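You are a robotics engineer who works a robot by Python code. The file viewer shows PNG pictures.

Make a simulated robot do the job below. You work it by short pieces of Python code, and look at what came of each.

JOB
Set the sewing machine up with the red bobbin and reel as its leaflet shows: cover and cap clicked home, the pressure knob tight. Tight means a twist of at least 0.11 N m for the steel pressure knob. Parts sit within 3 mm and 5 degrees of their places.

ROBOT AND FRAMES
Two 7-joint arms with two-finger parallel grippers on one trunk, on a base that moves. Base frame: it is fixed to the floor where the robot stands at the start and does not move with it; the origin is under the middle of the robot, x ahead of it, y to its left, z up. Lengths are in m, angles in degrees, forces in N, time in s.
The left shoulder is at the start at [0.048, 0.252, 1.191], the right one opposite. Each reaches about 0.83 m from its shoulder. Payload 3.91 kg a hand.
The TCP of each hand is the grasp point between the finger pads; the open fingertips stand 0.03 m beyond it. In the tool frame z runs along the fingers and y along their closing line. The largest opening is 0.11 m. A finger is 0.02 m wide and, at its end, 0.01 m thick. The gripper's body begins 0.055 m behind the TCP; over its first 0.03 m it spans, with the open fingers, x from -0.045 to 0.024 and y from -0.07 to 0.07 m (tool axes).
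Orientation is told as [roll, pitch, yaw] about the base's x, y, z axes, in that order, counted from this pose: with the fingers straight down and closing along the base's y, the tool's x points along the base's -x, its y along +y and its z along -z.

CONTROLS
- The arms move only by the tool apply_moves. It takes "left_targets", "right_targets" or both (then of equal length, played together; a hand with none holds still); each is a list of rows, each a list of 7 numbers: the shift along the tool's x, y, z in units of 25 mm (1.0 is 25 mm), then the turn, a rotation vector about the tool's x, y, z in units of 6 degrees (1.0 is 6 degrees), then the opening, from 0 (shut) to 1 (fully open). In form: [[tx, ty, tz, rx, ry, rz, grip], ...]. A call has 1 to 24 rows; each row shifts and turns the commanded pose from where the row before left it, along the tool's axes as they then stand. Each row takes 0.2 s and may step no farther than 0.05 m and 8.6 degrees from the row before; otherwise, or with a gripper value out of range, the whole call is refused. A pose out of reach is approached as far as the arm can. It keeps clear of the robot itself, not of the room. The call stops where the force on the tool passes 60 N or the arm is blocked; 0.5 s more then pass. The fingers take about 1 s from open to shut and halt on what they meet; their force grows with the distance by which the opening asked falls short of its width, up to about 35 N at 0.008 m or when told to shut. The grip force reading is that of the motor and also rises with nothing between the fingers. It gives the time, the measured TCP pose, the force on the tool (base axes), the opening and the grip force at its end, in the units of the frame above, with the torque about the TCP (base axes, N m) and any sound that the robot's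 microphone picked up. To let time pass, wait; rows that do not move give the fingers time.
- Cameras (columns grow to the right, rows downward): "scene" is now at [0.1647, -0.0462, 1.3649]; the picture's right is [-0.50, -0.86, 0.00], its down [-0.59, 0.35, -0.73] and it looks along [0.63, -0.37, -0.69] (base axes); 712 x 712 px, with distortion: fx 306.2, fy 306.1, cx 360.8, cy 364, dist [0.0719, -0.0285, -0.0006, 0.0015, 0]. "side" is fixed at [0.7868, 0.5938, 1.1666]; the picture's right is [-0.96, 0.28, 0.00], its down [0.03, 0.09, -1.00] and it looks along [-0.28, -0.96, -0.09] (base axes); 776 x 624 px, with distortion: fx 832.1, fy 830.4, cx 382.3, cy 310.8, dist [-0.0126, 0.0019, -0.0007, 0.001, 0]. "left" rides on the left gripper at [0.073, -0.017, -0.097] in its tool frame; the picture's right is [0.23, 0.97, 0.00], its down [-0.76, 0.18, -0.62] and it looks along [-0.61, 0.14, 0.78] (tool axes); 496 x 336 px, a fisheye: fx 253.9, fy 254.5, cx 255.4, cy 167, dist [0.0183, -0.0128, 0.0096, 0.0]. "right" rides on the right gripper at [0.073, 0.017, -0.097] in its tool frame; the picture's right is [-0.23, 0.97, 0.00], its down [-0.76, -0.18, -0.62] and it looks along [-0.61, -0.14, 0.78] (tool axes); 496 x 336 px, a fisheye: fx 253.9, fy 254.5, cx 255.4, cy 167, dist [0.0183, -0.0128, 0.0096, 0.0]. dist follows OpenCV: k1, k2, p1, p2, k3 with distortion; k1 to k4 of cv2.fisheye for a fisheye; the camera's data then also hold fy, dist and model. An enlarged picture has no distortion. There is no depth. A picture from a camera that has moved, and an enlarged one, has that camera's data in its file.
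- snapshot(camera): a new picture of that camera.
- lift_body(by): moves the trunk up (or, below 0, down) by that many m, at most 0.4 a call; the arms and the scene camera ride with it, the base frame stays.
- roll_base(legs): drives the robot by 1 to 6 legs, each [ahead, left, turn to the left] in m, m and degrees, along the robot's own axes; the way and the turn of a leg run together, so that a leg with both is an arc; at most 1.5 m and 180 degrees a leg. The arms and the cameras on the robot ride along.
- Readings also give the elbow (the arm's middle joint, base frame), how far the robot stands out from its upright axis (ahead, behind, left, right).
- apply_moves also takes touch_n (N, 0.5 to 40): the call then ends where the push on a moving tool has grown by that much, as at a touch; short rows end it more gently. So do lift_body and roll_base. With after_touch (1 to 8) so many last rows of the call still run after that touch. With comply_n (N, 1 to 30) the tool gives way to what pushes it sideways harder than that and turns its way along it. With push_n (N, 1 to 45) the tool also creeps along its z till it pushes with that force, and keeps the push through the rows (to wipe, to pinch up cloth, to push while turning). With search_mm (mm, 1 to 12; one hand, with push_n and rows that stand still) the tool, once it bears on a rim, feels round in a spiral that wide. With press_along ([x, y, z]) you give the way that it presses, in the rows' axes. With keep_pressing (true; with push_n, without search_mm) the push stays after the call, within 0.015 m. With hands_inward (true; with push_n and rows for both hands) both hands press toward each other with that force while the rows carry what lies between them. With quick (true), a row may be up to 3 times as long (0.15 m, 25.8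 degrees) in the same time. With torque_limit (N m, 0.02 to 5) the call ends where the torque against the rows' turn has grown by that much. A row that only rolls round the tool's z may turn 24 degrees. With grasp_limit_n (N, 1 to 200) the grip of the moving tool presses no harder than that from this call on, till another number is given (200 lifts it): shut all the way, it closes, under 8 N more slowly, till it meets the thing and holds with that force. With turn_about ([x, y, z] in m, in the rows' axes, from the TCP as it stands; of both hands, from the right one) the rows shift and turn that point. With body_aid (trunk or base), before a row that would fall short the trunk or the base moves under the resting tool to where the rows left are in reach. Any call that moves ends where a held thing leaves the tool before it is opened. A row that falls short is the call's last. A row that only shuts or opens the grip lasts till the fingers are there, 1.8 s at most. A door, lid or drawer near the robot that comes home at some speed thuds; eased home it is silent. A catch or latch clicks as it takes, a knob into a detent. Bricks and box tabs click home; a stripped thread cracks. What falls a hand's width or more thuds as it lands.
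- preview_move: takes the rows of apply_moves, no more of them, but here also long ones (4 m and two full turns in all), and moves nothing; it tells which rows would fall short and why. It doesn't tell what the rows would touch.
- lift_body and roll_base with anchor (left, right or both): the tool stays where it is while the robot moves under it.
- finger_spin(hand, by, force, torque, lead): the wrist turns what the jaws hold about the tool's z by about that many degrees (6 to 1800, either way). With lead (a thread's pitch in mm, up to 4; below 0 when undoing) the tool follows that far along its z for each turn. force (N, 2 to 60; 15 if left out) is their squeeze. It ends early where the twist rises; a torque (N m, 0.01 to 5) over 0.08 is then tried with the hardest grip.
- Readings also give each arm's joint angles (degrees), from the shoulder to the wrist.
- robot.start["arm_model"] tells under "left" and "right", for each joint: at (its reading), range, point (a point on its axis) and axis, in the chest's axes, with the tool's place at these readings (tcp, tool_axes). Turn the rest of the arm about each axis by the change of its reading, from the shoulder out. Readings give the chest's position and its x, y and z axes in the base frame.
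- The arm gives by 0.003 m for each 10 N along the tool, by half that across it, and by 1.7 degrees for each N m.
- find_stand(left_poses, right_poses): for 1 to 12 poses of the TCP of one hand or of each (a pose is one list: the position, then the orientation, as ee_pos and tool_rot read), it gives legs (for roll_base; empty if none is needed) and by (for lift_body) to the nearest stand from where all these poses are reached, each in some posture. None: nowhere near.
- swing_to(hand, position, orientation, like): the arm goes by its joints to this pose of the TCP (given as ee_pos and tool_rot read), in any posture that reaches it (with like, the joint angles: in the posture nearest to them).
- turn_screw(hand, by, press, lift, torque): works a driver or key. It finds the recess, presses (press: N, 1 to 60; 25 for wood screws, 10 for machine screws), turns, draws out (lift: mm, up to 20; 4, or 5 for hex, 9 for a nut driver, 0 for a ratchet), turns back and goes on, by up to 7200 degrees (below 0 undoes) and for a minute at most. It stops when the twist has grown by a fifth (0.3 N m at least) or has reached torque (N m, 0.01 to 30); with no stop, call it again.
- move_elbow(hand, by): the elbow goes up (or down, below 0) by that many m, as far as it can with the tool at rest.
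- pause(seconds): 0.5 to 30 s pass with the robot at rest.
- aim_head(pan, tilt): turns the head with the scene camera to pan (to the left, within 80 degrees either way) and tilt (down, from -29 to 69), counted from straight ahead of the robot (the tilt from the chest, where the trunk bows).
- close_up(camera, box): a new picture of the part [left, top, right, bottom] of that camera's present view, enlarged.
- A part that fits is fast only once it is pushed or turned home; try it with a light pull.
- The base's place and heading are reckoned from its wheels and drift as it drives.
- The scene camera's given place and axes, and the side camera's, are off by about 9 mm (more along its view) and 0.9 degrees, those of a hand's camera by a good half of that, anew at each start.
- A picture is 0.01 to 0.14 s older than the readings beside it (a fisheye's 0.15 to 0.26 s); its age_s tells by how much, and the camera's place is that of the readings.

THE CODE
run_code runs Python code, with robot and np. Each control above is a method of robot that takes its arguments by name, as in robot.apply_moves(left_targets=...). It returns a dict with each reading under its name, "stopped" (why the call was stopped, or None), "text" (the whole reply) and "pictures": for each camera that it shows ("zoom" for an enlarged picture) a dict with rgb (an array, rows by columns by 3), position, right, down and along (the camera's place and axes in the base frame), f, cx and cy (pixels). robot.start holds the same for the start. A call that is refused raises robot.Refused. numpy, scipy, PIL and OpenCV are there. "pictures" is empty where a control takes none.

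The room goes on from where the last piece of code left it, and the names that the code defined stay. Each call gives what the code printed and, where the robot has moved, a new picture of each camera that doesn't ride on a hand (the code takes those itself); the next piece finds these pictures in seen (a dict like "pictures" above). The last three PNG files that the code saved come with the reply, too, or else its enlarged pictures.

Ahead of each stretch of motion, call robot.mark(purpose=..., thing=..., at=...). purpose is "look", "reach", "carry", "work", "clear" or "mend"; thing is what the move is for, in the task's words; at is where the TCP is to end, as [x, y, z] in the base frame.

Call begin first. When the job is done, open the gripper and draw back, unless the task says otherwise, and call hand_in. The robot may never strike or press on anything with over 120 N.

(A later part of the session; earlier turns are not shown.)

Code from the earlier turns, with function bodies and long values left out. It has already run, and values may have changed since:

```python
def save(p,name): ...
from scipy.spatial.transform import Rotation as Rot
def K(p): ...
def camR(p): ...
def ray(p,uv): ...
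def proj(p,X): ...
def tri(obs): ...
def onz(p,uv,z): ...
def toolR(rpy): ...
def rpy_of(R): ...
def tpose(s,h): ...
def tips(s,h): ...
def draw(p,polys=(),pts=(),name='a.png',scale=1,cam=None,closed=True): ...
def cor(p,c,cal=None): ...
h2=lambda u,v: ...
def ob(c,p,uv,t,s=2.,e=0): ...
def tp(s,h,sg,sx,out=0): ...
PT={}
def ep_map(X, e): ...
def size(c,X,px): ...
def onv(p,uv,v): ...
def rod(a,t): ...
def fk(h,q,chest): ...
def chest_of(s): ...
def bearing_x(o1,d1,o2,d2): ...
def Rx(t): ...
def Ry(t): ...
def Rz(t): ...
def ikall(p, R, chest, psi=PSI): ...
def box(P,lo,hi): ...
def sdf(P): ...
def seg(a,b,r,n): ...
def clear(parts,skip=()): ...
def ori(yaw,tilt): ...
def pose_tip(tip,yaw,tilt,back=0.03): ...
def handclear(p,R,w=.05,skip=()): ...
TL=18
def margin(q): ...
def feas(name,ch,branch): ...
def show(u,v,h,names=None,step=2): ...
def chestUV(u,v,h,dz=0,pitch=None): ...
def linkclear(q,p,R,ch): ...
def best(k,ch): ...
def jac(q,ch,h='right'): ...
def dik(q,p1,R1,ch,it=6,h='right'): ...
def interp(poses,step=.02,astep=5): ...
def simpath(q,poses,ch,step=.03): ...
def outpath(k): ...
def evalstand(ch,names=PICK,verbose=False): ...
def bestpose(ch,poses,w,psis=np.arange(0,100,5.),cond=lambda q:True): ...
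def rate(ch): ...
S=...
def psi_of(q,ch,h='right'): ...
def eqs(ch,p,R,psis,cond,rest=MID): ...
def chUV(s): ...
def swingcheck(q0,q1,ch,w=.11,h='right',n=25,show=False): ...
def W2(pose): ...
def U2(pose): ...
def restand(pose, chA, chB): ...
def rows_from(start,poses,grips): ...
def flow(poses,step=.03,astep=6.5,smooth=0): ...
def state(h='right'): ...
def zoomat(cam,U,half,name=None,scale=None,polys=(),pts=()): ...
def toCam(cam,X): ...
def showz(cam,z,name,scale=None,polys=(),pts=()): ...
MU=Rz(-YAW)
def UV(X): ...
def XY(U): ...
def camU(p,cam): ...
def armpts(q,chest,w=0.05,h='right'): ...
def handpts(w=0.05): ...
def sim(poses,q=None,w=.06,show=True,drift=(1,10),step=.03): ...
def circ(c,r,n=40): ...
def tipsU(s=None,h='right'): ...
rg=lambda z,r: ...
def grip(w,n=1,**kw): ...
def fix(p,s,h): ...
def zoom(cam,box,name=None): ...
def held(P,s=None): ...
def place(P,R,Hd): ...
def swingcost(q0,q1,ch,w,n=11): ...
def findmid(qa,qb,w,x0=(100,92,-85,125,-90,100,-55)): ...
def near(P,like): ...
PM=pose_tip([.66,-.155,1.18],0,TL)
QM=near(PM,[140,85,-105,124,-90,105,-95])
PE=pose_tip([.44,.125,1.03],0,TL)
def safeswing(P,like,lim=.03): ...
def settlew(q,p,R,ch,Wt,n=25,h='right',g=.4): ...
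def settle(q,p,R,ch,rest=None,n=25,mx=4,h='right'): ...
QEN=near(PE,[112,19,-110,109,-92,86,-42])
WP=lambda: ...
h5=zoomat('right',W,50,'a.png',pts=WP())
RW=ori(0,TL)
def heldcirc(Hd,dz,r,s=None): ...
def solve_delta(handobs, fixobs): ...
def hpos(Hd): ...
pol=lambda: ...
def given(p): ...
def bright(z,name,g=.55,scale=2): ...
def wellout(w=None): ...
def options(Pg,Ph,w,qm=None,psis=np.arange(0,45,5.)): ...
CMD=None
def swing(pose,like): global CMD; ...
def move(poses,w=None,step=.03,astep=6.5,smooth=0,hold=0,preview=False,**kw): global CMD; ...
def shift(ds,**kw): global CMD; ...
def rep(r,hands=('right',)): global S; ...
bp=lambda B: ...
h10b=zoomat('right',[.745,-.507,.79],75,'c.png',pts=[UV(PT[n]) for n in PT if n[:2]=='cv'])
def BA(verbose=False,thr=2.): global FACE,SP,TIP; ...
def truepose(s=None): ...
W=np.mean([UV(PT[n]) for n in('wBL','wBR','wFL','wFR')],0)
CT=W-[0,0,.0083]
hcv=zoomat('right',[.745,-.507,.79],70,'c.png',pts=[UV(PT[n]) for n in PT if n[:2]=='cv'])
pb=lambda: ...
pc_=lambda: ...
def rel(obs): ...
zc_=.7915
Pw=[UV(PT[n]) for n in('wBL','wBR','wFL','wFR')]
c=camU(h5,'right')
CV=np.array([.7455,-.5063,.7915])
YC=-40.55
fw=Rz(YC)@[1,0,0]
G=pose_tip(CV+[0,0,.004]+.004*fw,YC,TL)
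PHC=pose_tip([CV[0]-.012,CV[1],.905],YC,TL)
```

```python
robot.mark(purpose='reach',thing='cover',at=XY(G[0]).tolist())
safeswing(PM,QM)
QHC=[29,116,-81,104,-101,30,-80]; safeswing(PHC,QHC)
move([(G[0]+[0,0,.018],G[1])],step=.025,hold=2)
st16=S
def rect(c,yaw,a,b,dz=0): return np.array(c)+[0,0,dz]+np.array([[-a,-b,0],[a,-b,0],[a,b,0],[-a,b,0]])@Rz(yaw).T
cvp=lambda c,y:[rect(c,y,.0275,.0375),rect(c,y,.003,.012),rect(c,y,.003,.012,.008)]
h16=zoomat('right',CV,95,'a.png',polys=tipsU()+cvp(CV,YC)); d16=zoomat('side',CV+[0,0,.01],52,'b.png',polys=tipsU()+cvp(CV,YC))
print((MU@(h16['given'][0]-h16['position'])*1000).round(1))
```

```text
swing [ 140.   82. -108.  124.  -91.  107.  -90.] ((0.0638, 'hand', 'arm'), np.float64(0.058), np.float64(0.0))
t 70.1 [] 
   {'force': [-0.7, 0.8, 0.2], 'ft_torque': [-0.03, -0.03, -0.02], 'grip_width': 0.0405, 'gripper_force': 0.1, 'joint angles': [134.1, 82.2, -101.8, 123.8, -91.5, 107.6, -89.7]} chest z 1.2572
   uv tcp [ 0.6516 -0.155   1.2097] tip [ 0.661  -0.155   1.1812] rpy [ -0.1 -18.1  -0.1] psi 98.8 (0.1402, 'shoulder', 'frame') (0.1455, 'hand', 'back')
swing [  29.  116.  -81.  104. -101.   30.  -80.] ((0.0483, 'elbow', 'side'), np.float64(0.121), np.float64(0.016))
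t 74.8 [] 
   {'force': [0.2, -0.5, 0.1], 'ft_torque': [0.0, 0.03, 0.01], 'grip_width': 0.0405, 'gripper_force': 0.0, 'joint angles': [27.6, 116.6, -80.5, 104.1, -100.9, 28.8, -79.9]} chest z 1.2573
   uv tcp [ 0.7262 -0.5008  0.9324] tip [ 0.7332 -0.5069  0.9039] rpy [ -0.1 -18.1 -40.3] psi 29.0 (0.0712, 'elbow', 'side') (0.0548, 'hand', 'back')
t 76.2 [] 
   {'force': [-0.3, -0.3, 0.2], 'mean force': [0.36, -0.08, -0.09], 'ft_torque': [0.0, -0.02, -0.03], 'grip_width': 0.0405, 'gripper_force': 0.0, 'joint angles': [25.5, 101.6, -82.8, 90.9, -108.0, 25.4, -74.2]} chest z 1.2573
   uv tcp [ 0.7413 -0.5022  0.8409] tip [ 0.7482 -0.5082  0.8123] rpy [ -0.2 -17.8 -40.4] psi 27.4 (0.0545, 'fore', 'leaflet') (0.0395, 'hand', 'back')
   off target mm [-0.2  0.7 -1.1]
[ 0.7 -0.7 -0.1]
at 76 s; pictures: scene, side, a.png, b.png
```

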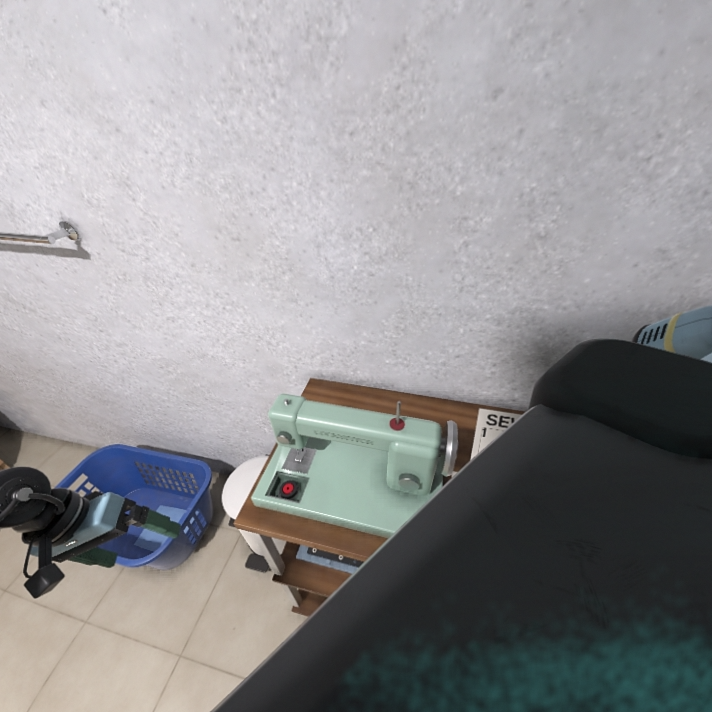

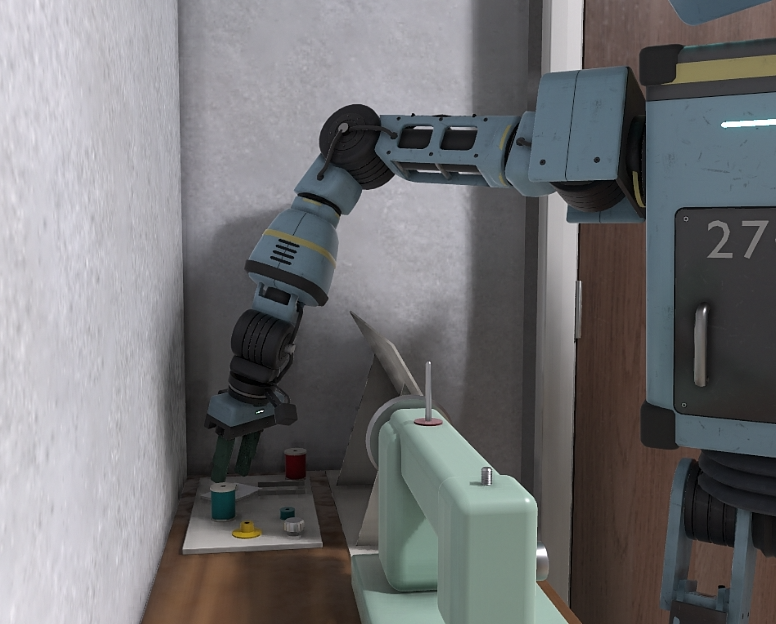

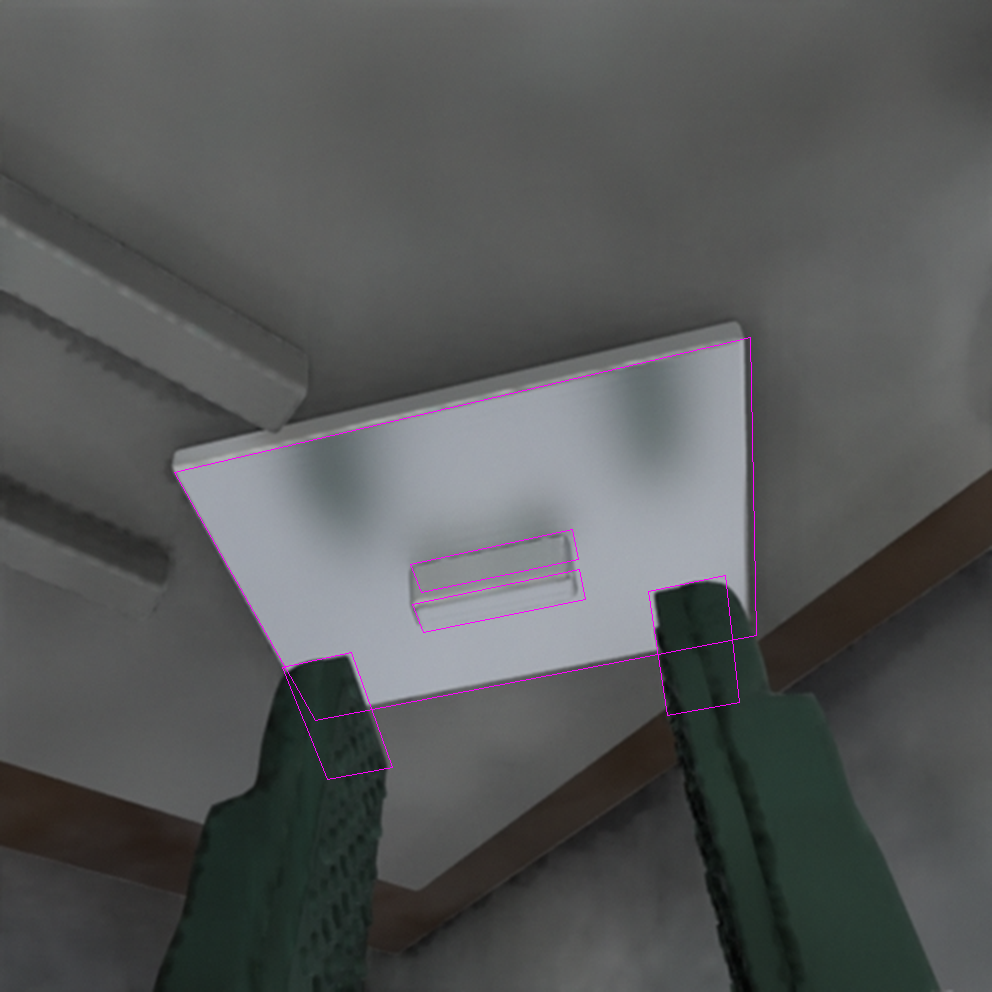

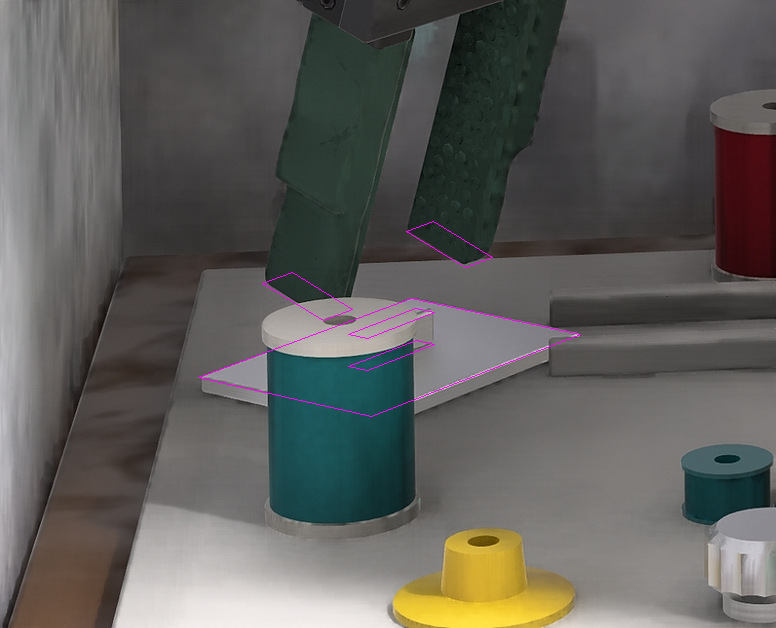

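```python
lat=Rz(YC)@[0,1,0]
r=shift([-.0004*lat+[0,0,-.010],[0,0,-.0072]],hold=1)
if not r['stopped']: grip(0,grasp_limit_n=200)
st17=S
h17=zoomat('right',CV,100,'a.png',polys=tipsU()+cvp(CV,YC)); d17=zoomat('side',CV+[0,0,.01],52,'b.png',polys=tipsU()+cvp(CV,YC))
print((MU@(h17['given'][0]-h17['position'])*1000).round(1))
```

```text
t 77.0 [] 
   {'force': [0.0, -0.5, -1.2], 'ft_torque': [0.0, 0.03, 0.03], 'grip_width': 0.0405, 'gripper_force': 0.1, 'joint angles': [25.0, 99.1, -83.3, 88.7, -109.7, 24.5, -72.6]} chest z 1.2573
   uv tcp [ 0.7409 -0.5025  0.8247] tip [ 0.748  -0.5086  0.7962] rpy [ -0.1 -18.  -40.3] psi 26.8 (0.0472, 'fore', 'leaflet') (0.0369, 'hand', 'teal')
t 77.6 [] 
   {'force': [-0.2, 0.3, 0.5], 'mean force': [0.06, -0.09, -0.05], 'ft_torque': [0.01, -0.01, 0.0], 'grip_width': 0.0232, 'gripper_force': 35.4, 'joint angles': [25.0, 99.0, -83.3, 88.7, -109.6, 24.8, -72.3]} chest z 1.2573
   uv tcp [ 0.7407 -0.5025  0.8247] tip [ 0.7476 -0.5086  0.7962] rpy [ -0.3 -18.  -40.8] psi 26.8 (0.0467, 'fore', 'leaflet') (0.0362, 'hand', 'teal')
[-0.3 -1.3 -1.3]
at 78 s; pictures: scene, side, a.png, b.png
```

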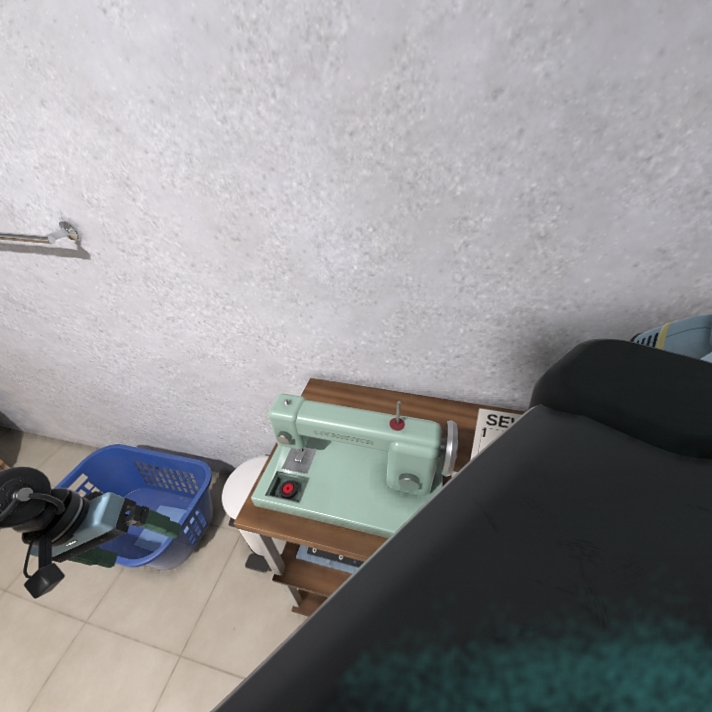

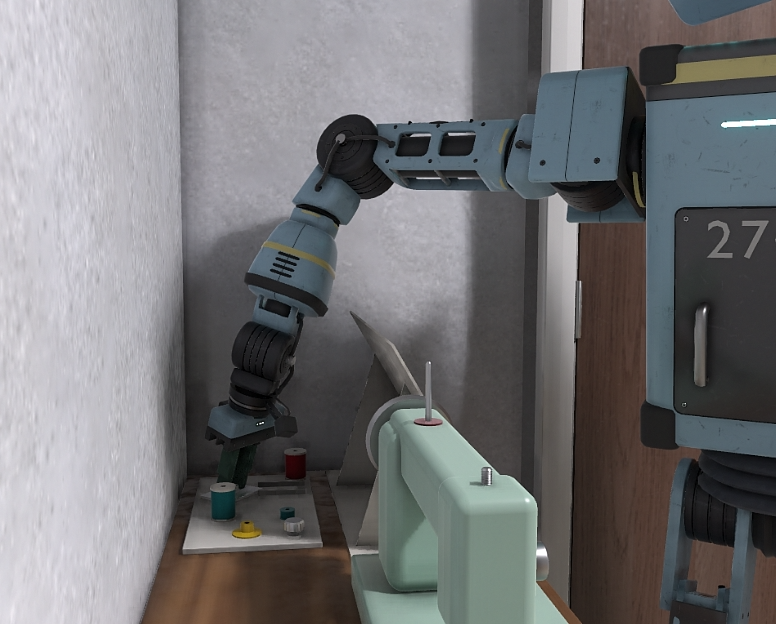

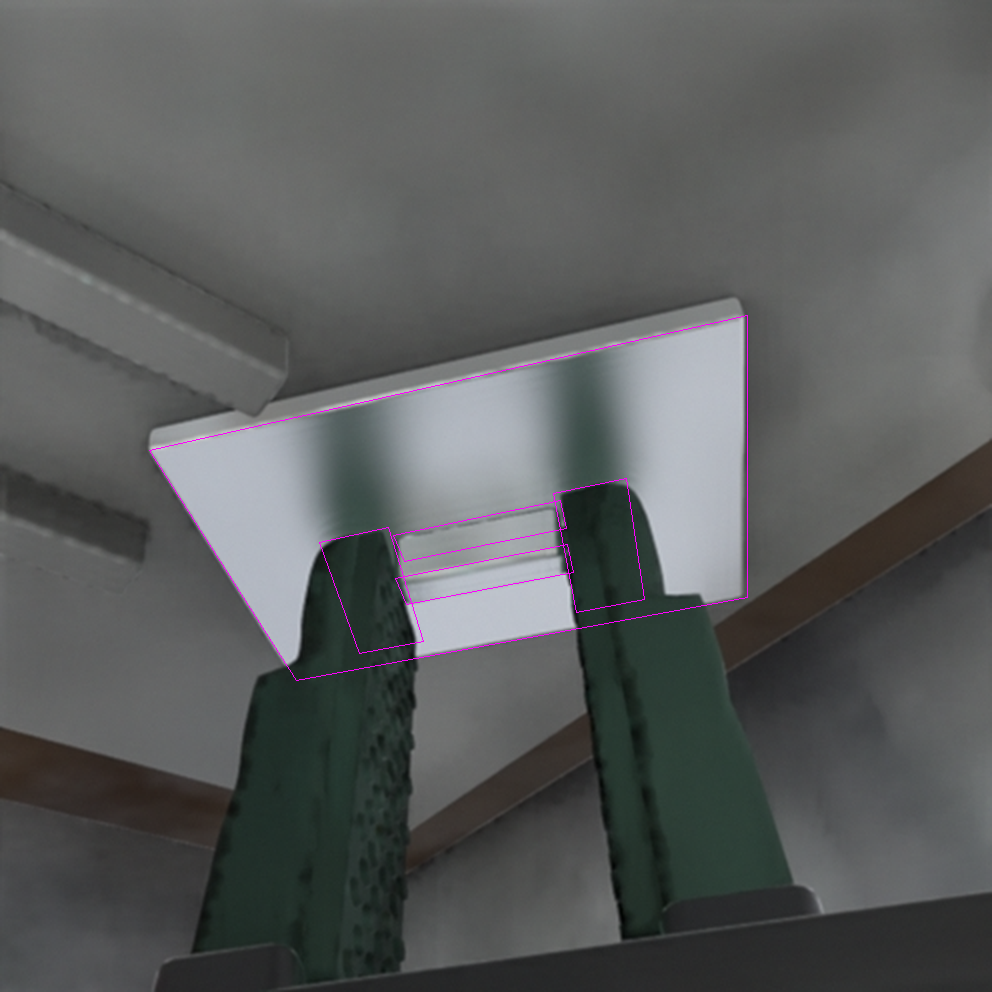

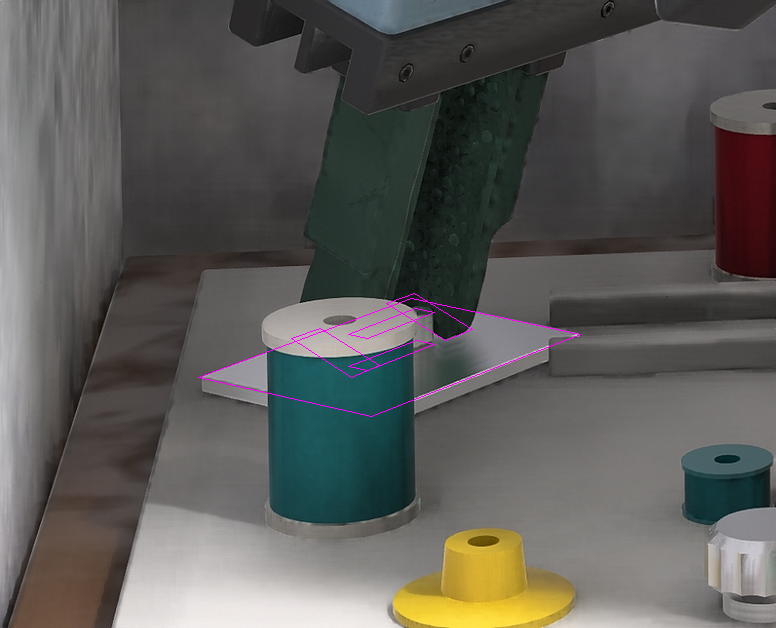

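```python
p,R=U2(tpose(S,'right')); HV=held(CV); RV=R.T@Rz(YC); print(HV)
_handpts=handpts; EXTRA=np.c_[(rect(CV,YC,.0275,.0375,-.003)-p)@R,np.zeros(4)]
def handpts(w=.05): return np.r_[_handpts(w),EXTRA]
robot.mark(purpose='carry',thing='cover',at=XY(place(W,RW,HV)[0]).tolist())
PHC2=pose_tip([CV[0]-.006,CV[1]-.003,.915],YC,TL)
qa=sim([PHC2],w=.024,drift=(0,)); print(swingcheck(qa,QM,chUV(S),.024),swingcheck(QM,QEN,chUV(S),.024))
assert swingcheck(qa,QM,chUV(S),.024)[0][0]>.025
move([(CMD[0]+[0.001,-0.001,.015],CMD[1]),PHC2],step=.025)
safeswing(PM,QM,.022)
def heldcover(dz=0):
    p,R=U2(tpose(S,'right')); return p+R@HV[0]+rect([0,0,dz],0,.0275,.0375)@(R@RV).T
pv=lambda:[heldcover(),heldcover(-.003)]
d18=zoomat('side',hpos(HV),52,'a.png',polys=tipsU()+pv()); h18=zoomat('right',hpos(HV),100,'b.png',polys=pv()); s18=zoomat('scene',hpos(HV),45,'c.png',polys=tipsU()+pv())
```

```text
(array([0.0044, 0.0004, 0.0335]), array([-0.309, -0.005, -0.951]))
 drift 0 [ 27. 118. -79. 103. -97.  29. -83.] psi 29 (0.0572, 'fore', 'leaflet') (0.0344, 'hand', 'back') margin 29 err 0.0
((0.0404, 'hand', 'back'), np.float64(0.127), np.float64(0.022)) ((0.048, 'hand', 'arm'), np.float64(0.058), np.float64(0.0))
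t 79.2 [] 
   {'force': [-0.2, -0.6, -1.7], 'ft_torque': [-0.03, 0.02, -0.01], 'grip_width': 0.0232, 'gripper_force': 34.7, 'joint angles': [27.1, 117.5, -79.4, 103.5, -97.5, 29.6, -82.9]} chest z 1.2591
   uv tcp [ 0.7313 -0.5025  0.9458] tip [ 0.7382 -0.5086  0.9173] rpy [ -0.3 -17.9 -40.6] psi 29.5 (0.0706, 'elbow', 'side') (0.0422, 'hand', 'back')
   off target mm [-1.2  0.8  2.3]
swing [ 139.   82. -108.  124.  -91.  107.  -90.] ((0.0422, 'hand', 'back'), np.float64(0.126), np.float64(0.021))
t 83.8 [] 
   {'force': [0.0, 0.2, -0.5], 'ft_torque': [-0.02, -0.01, 0.03], 'grip_width': 0.0232, 'gripper_force': 34.7, 'joint angles': [132.4, 82.2, -100.3, 123.8, -91.6, 107.7, -89.7]} chest z 1.2587
   uv tcp [ 0.6514 -0.1548  1.2077] tip [ 0.6607 -0.1549  1.1792] rpy [ -0.1 -18.   -0.1] psi 98.9 (0.1391, 'shoulder', 'frame') (0.1391, 'hand', 'back')
at 84 s; pictures: scene, side, a.png, b.png, c.png
```

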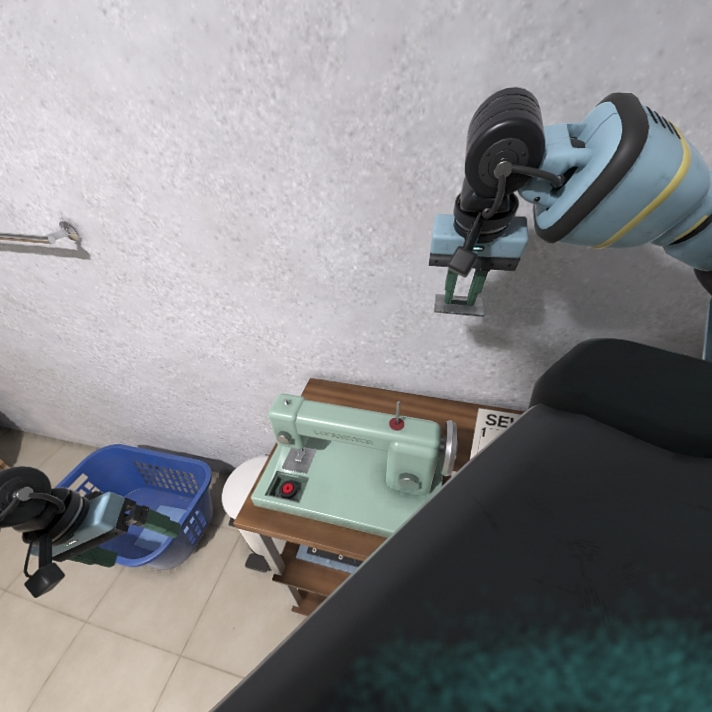

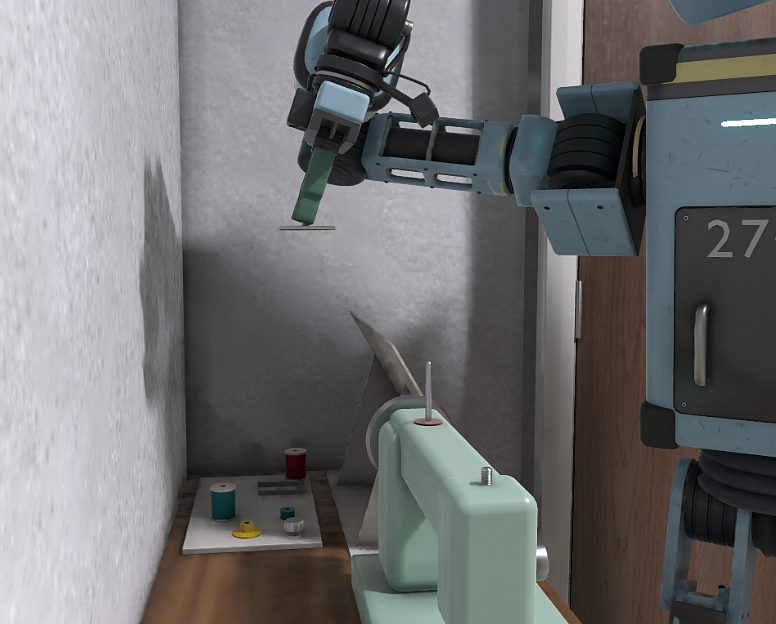

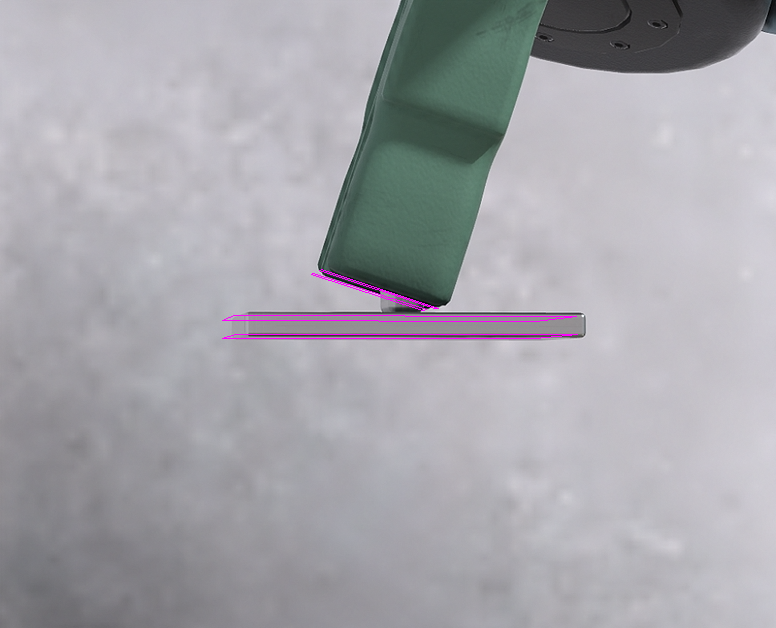

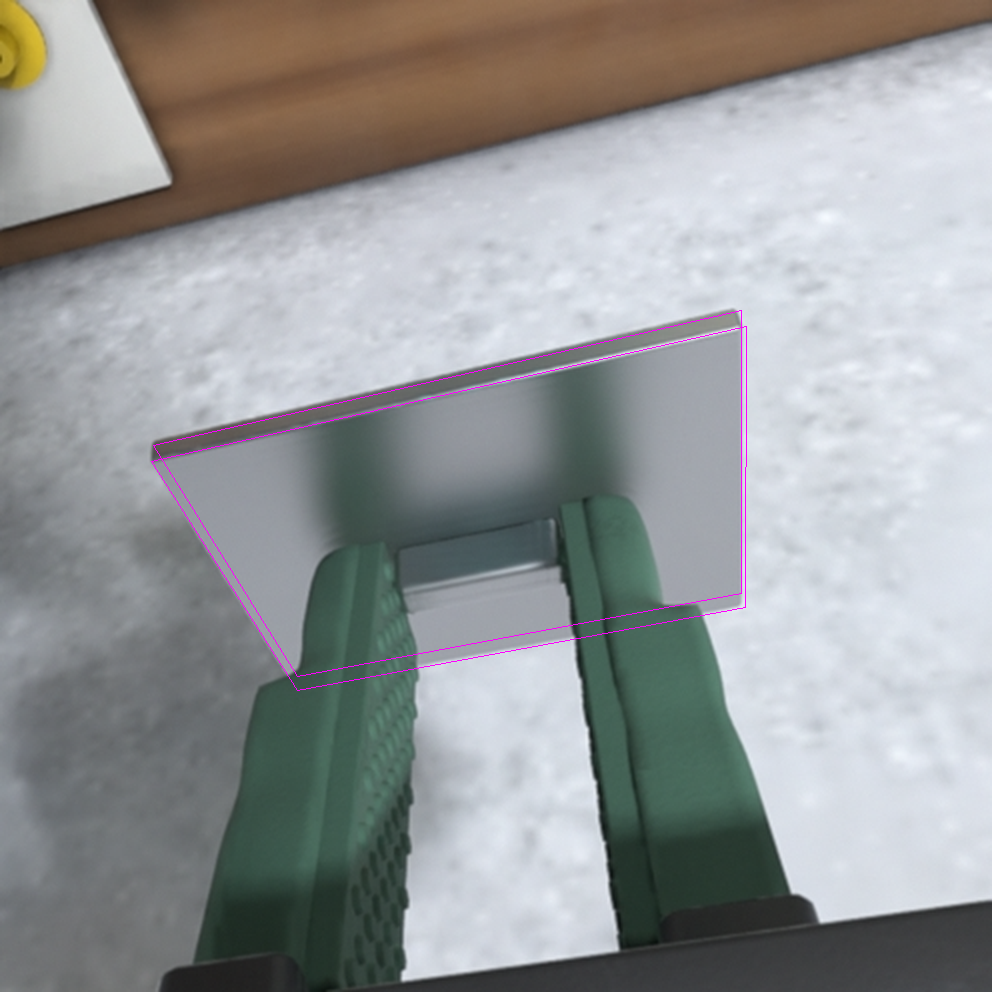

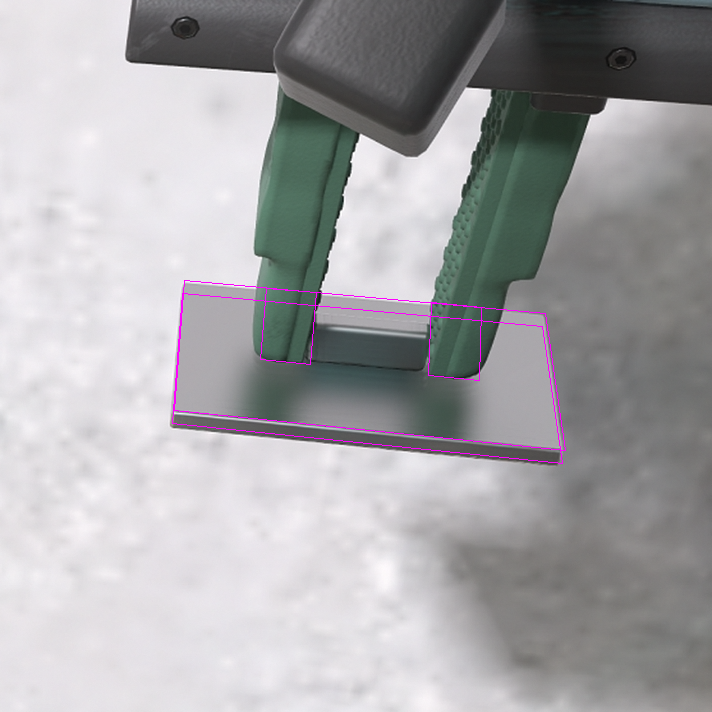

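```python
HV[0][1]=.0001
RWV=ori(-0.65,TL); print(Rot.from_matrix(RWV@RV).as_euler('xyz',degrees=True))
path=[pose_tip([.448,W[1],.875],0,TL),place([W[0]-.006,W[1],.834],RWV,HV),place(W+[-.0005,.0005,.008],RWV,HV)]
safeswing(PE,QEN)
sim(path,w=.024,drift=(0,),step=.01)
move(path,step=.03,smooth=15,hold=2)
st19=S
h19=zoomat('right',W,100,'a.png',polys=[heldcover(-.004)],pts=WP()); l19=zoomat('left',W,40,'b.png',polys=[heldcover()],pts=WP()); s19=zoomat('scene',W,20,'c.png',polys=[heldcover()],pts=WP())
print(hpos(HV)-W,(MU@(h19['given'][0]-h19['position'])*1000).round(1))
```

```text
[ 0.2853 -0.0013 -0.334 ]
swing [ 113.   20. -110.  106.  -93.   85.  -43.] ((0.0485, 'hand', 'arm'), np.float64(0.055), np.float64(0.0))
t 86.7 [] 
   {'force': [-0.7, -0.3, -1.1], 'ft_torque': [-0.01, 0.0, 0.0], 'grip_width': 0.0232, 'gripper_force': 34.7, 'joint angles': [112.1, 20.3, -108.9, 106.4, -93.7, 86.1, -42.6]} chest z 1.2593
   uv tcp [0.4305 0.1249 1.0583] tip [0.4398 0.1249 1.0298] rpy [  0.1 -18.1  -0.2] psi 71.1 (0.1386, 'shoulder', 'frame') (0.0536, 'hand', 'arm')
 drift 0 [  92.   16. -121.   90. -112.   70.  -43.] psi 69 (0.0554, 'fore', 'arm') (0.0107, 'hand', 'dial') margin 26 err 0.0
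t 89.1 [] 
   {'force': [-0.1, 0.0, -1.4], 'mean force': [-0.07, 0.27, -1.37], 'ft_torque': [0.0, 0.0, -0.02], 'grip_width': 0.0232, 'gripper_force': 34.9, 'joint angles': [92.1, 16.1, -120.9, 90.0, -111.6, 70.1, -43.0]} chest z 1.2586
   uv tcp [0.4649 0.1304 0.8534] tip [0.4742 0.1303 0.8249] rpy [  0.  -18.   -0.8] psi 69.1 (0.0539, 'fore', 'arm') (0.0097, 'hand', 'dial')
   off target mm [ 1.8 -0.1 -2.6]
[0.0013 0.0004 0.0054] [1.4 0.9 1. ]
at 89 s; pictures: scene, side, a.png, b.png, c.png
```

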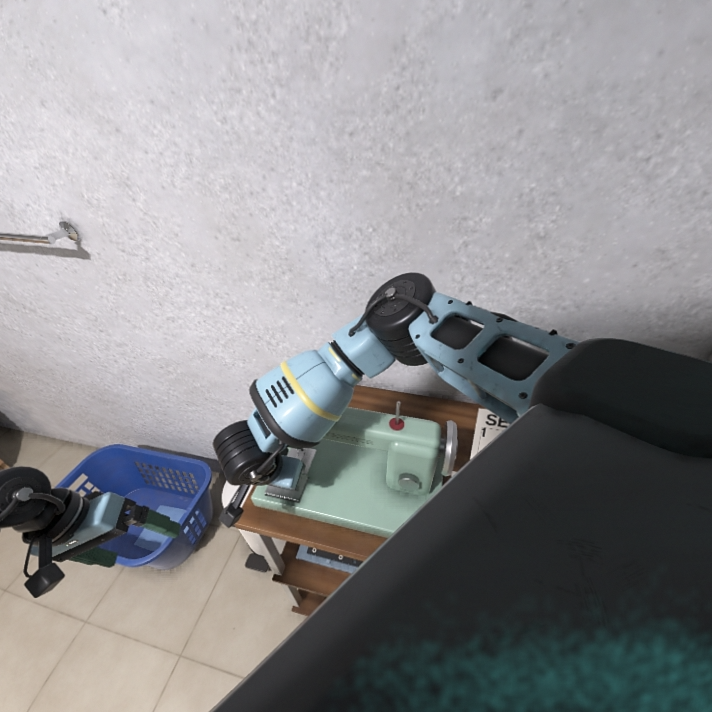

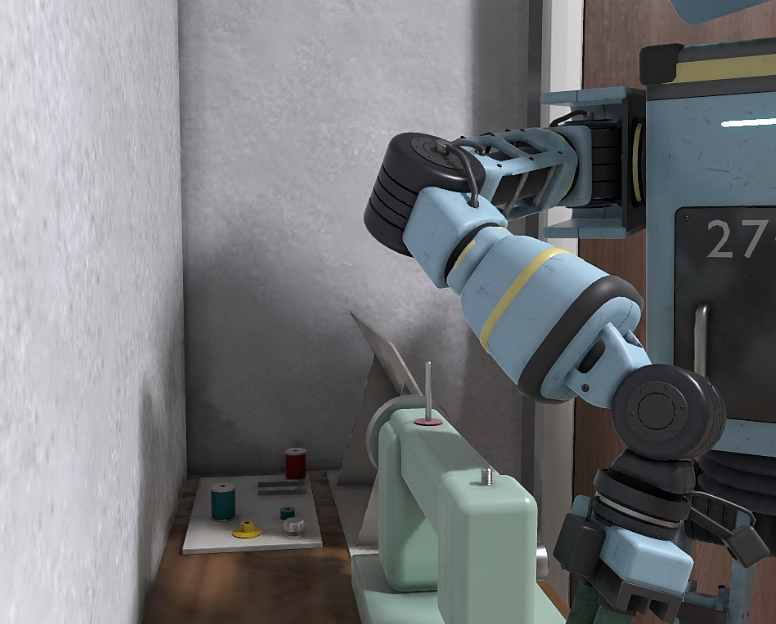

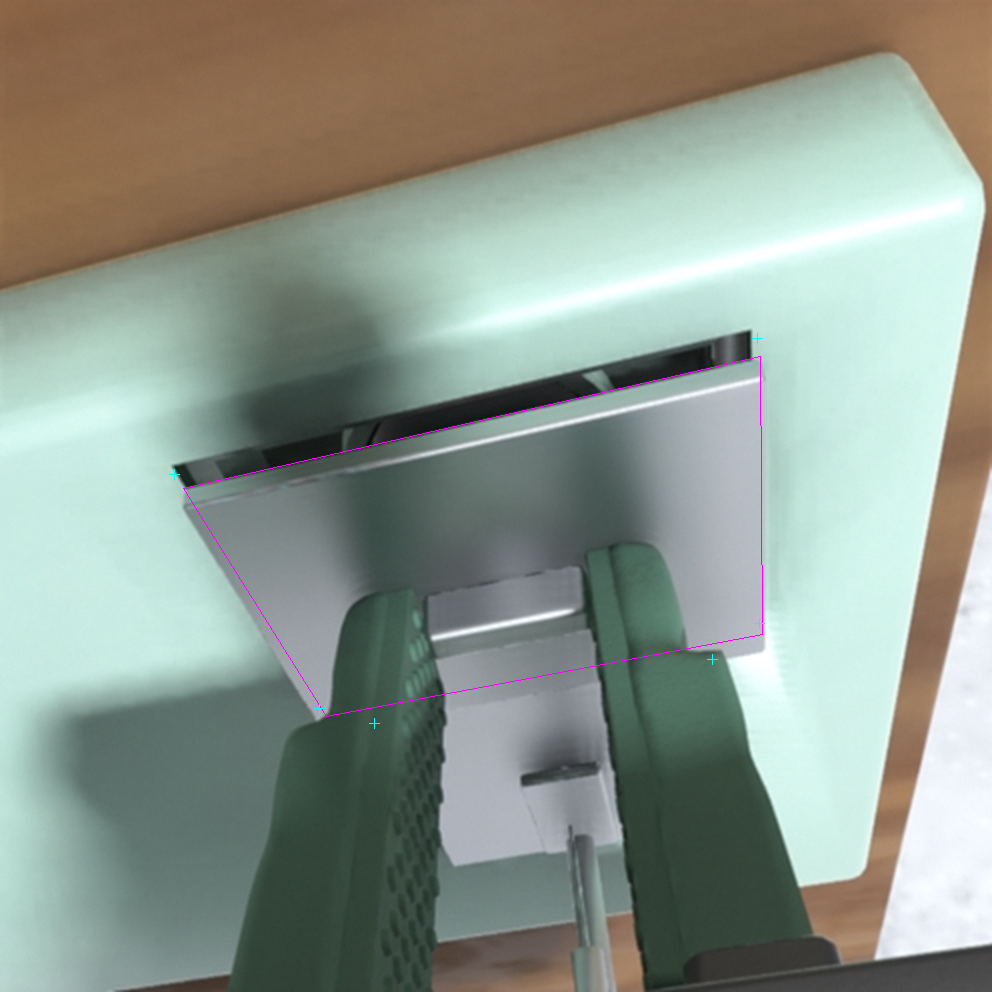

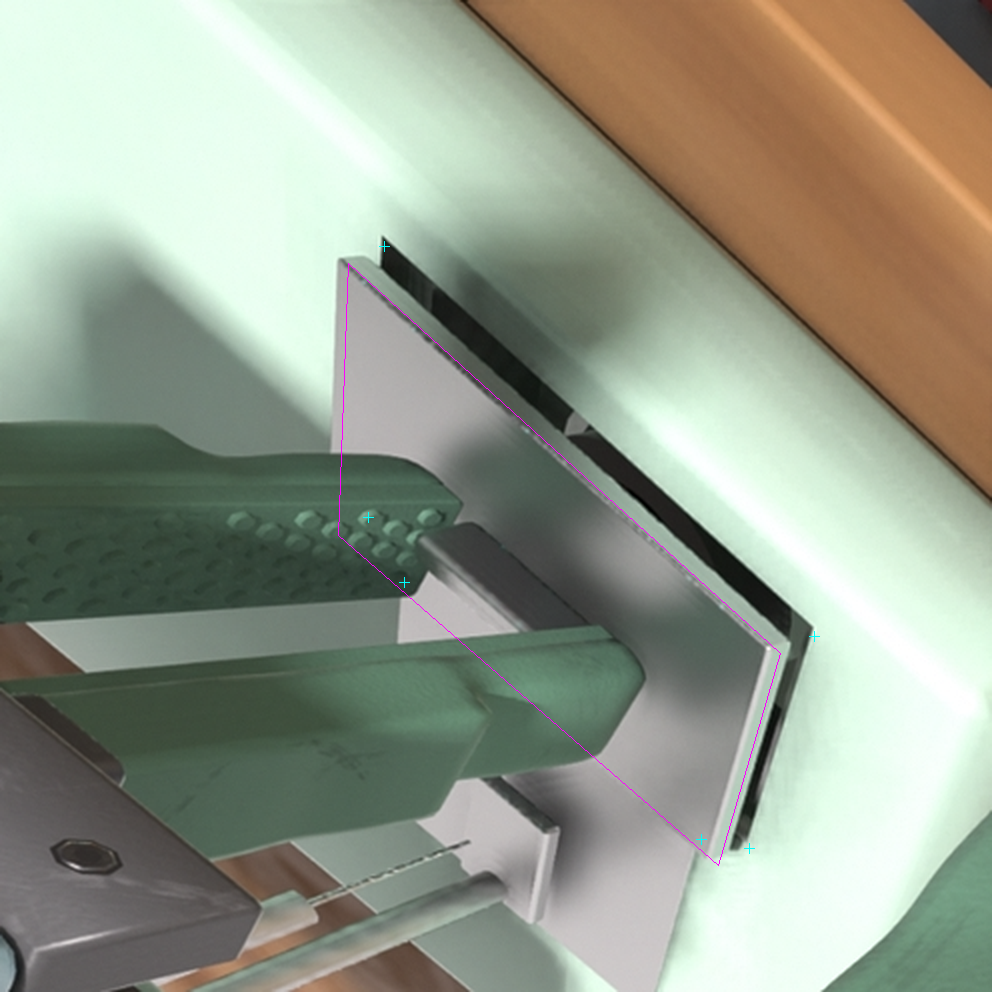

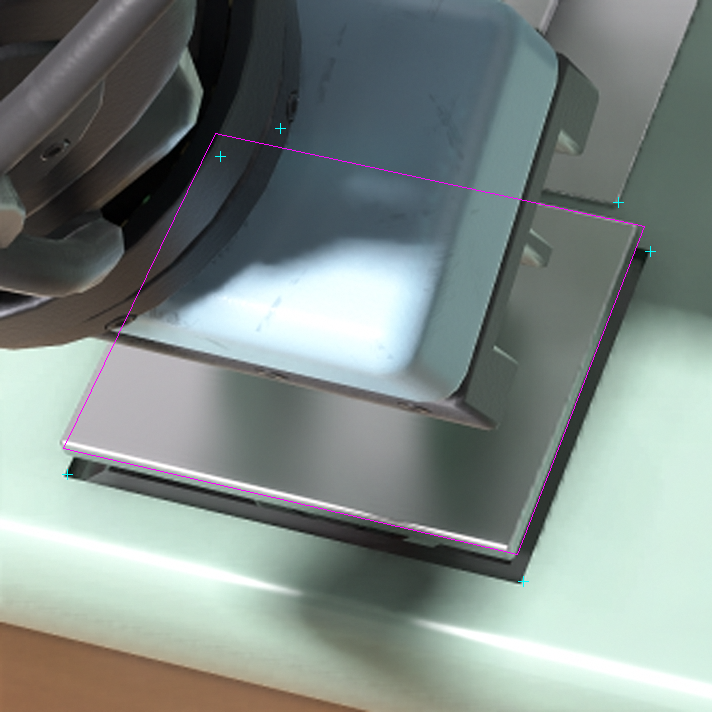

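```python
P0=hpos(HV)
e=rel([(h19,'right',P0-[.0275,0,0],(2,4),.7),(l19,'left',P0,(-4.2,2.5),.7),(s19,'scene',P0,(-4,-3.5),1.5)])
print('cover - recess mm',((P0+e-W)*1000).round(2))
for z,cn,a,b in [(h19,'right',[h2(172,466),h2(751,330)],[h2(184,488),h2(761,357)]),(l19,'left',[h2(383,235),h2(812,628)],[h2(338,258),h2(770,650)]),(s19,'scene',[(522,582),(67,475)],[(513,550),(60,443)])]:
    c=camU(z,cn); A=onz(c,a,W[2]); B=onz(c,b,(P0+e)[2]-(.004 if cn=='right' else 0))
    print(cn,((B-A)*1000).round(2).tolist(),'dyaw',np.degrees(np.arctan2(*(A[1]-A[0])[:2])-np.arctan2(*(B[1]-B[0])[:2])).round(2))
```

```text
delta mm [-0.12  0.4   1.63] +- [0.21 0.13 0.22] res [-0.2 -0.4  0.  -0.4 -0.3 -1. ]
cover - recess mm [1.13 0.8  6.99]
right [[1.46, 1.25, 2.99], [1.78, 0.52, 2.99]] dyaw -0.25
left [[1.42, 1.61, 6.99], [1.34, 0.28, 6.99]] dyaw 0.05
scene [[1.46, 0.94, 6.99], [1.62, 0.31, 6.99]] dyaw -0.13
at 89 s; pictures: none, as the robot has not moved
```

```python
r=shift([[-.0011,-.0008,-.0022]],hold=2)
st20=S
h20=zoomat('right',W,100,'a.png',polys=[heldcover(-.004)],pts=WP()); l20=zoomat('left',W,40,'b.png',polys=[heldcover()],pts=WP()); s20=zoomat('scene',W,20,'c.png',polys=[heldcover()],pts=WP())
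print(hpos(HV)-W,(MU@(h20['given'][0]-h20['position'])*1000).round(1))
```

```text
t 90.1 [] 
   {'force': [-0.1, -1.8, -1.5], 'mean force': [-0.12, 0.03, -1.41], 'ft_torque': [-0.01, -0.02, 0.01], 'grip_width': 0.0232, 'gripper_force': 35.0, 'joint angles': [91.9, 15.9, -121.0, 90.0, -111.9, 70.1, -42.6]} chest z 1.2586
   uv tcp [0.4636 0.1307 0.8529] tip [0.4728 0.1306 0.8244] rpy [  0.  -18.   -0.8] psi 69.1 (0.0529, 'fore', 'arm') (0.0105, 'hand', 'dial')
[-0.0001  0.0007  0.0049] [ 0.2 -0.3 -0.4]
at 90 s; pictures: scene, side, a.png, b.png, c.png
```

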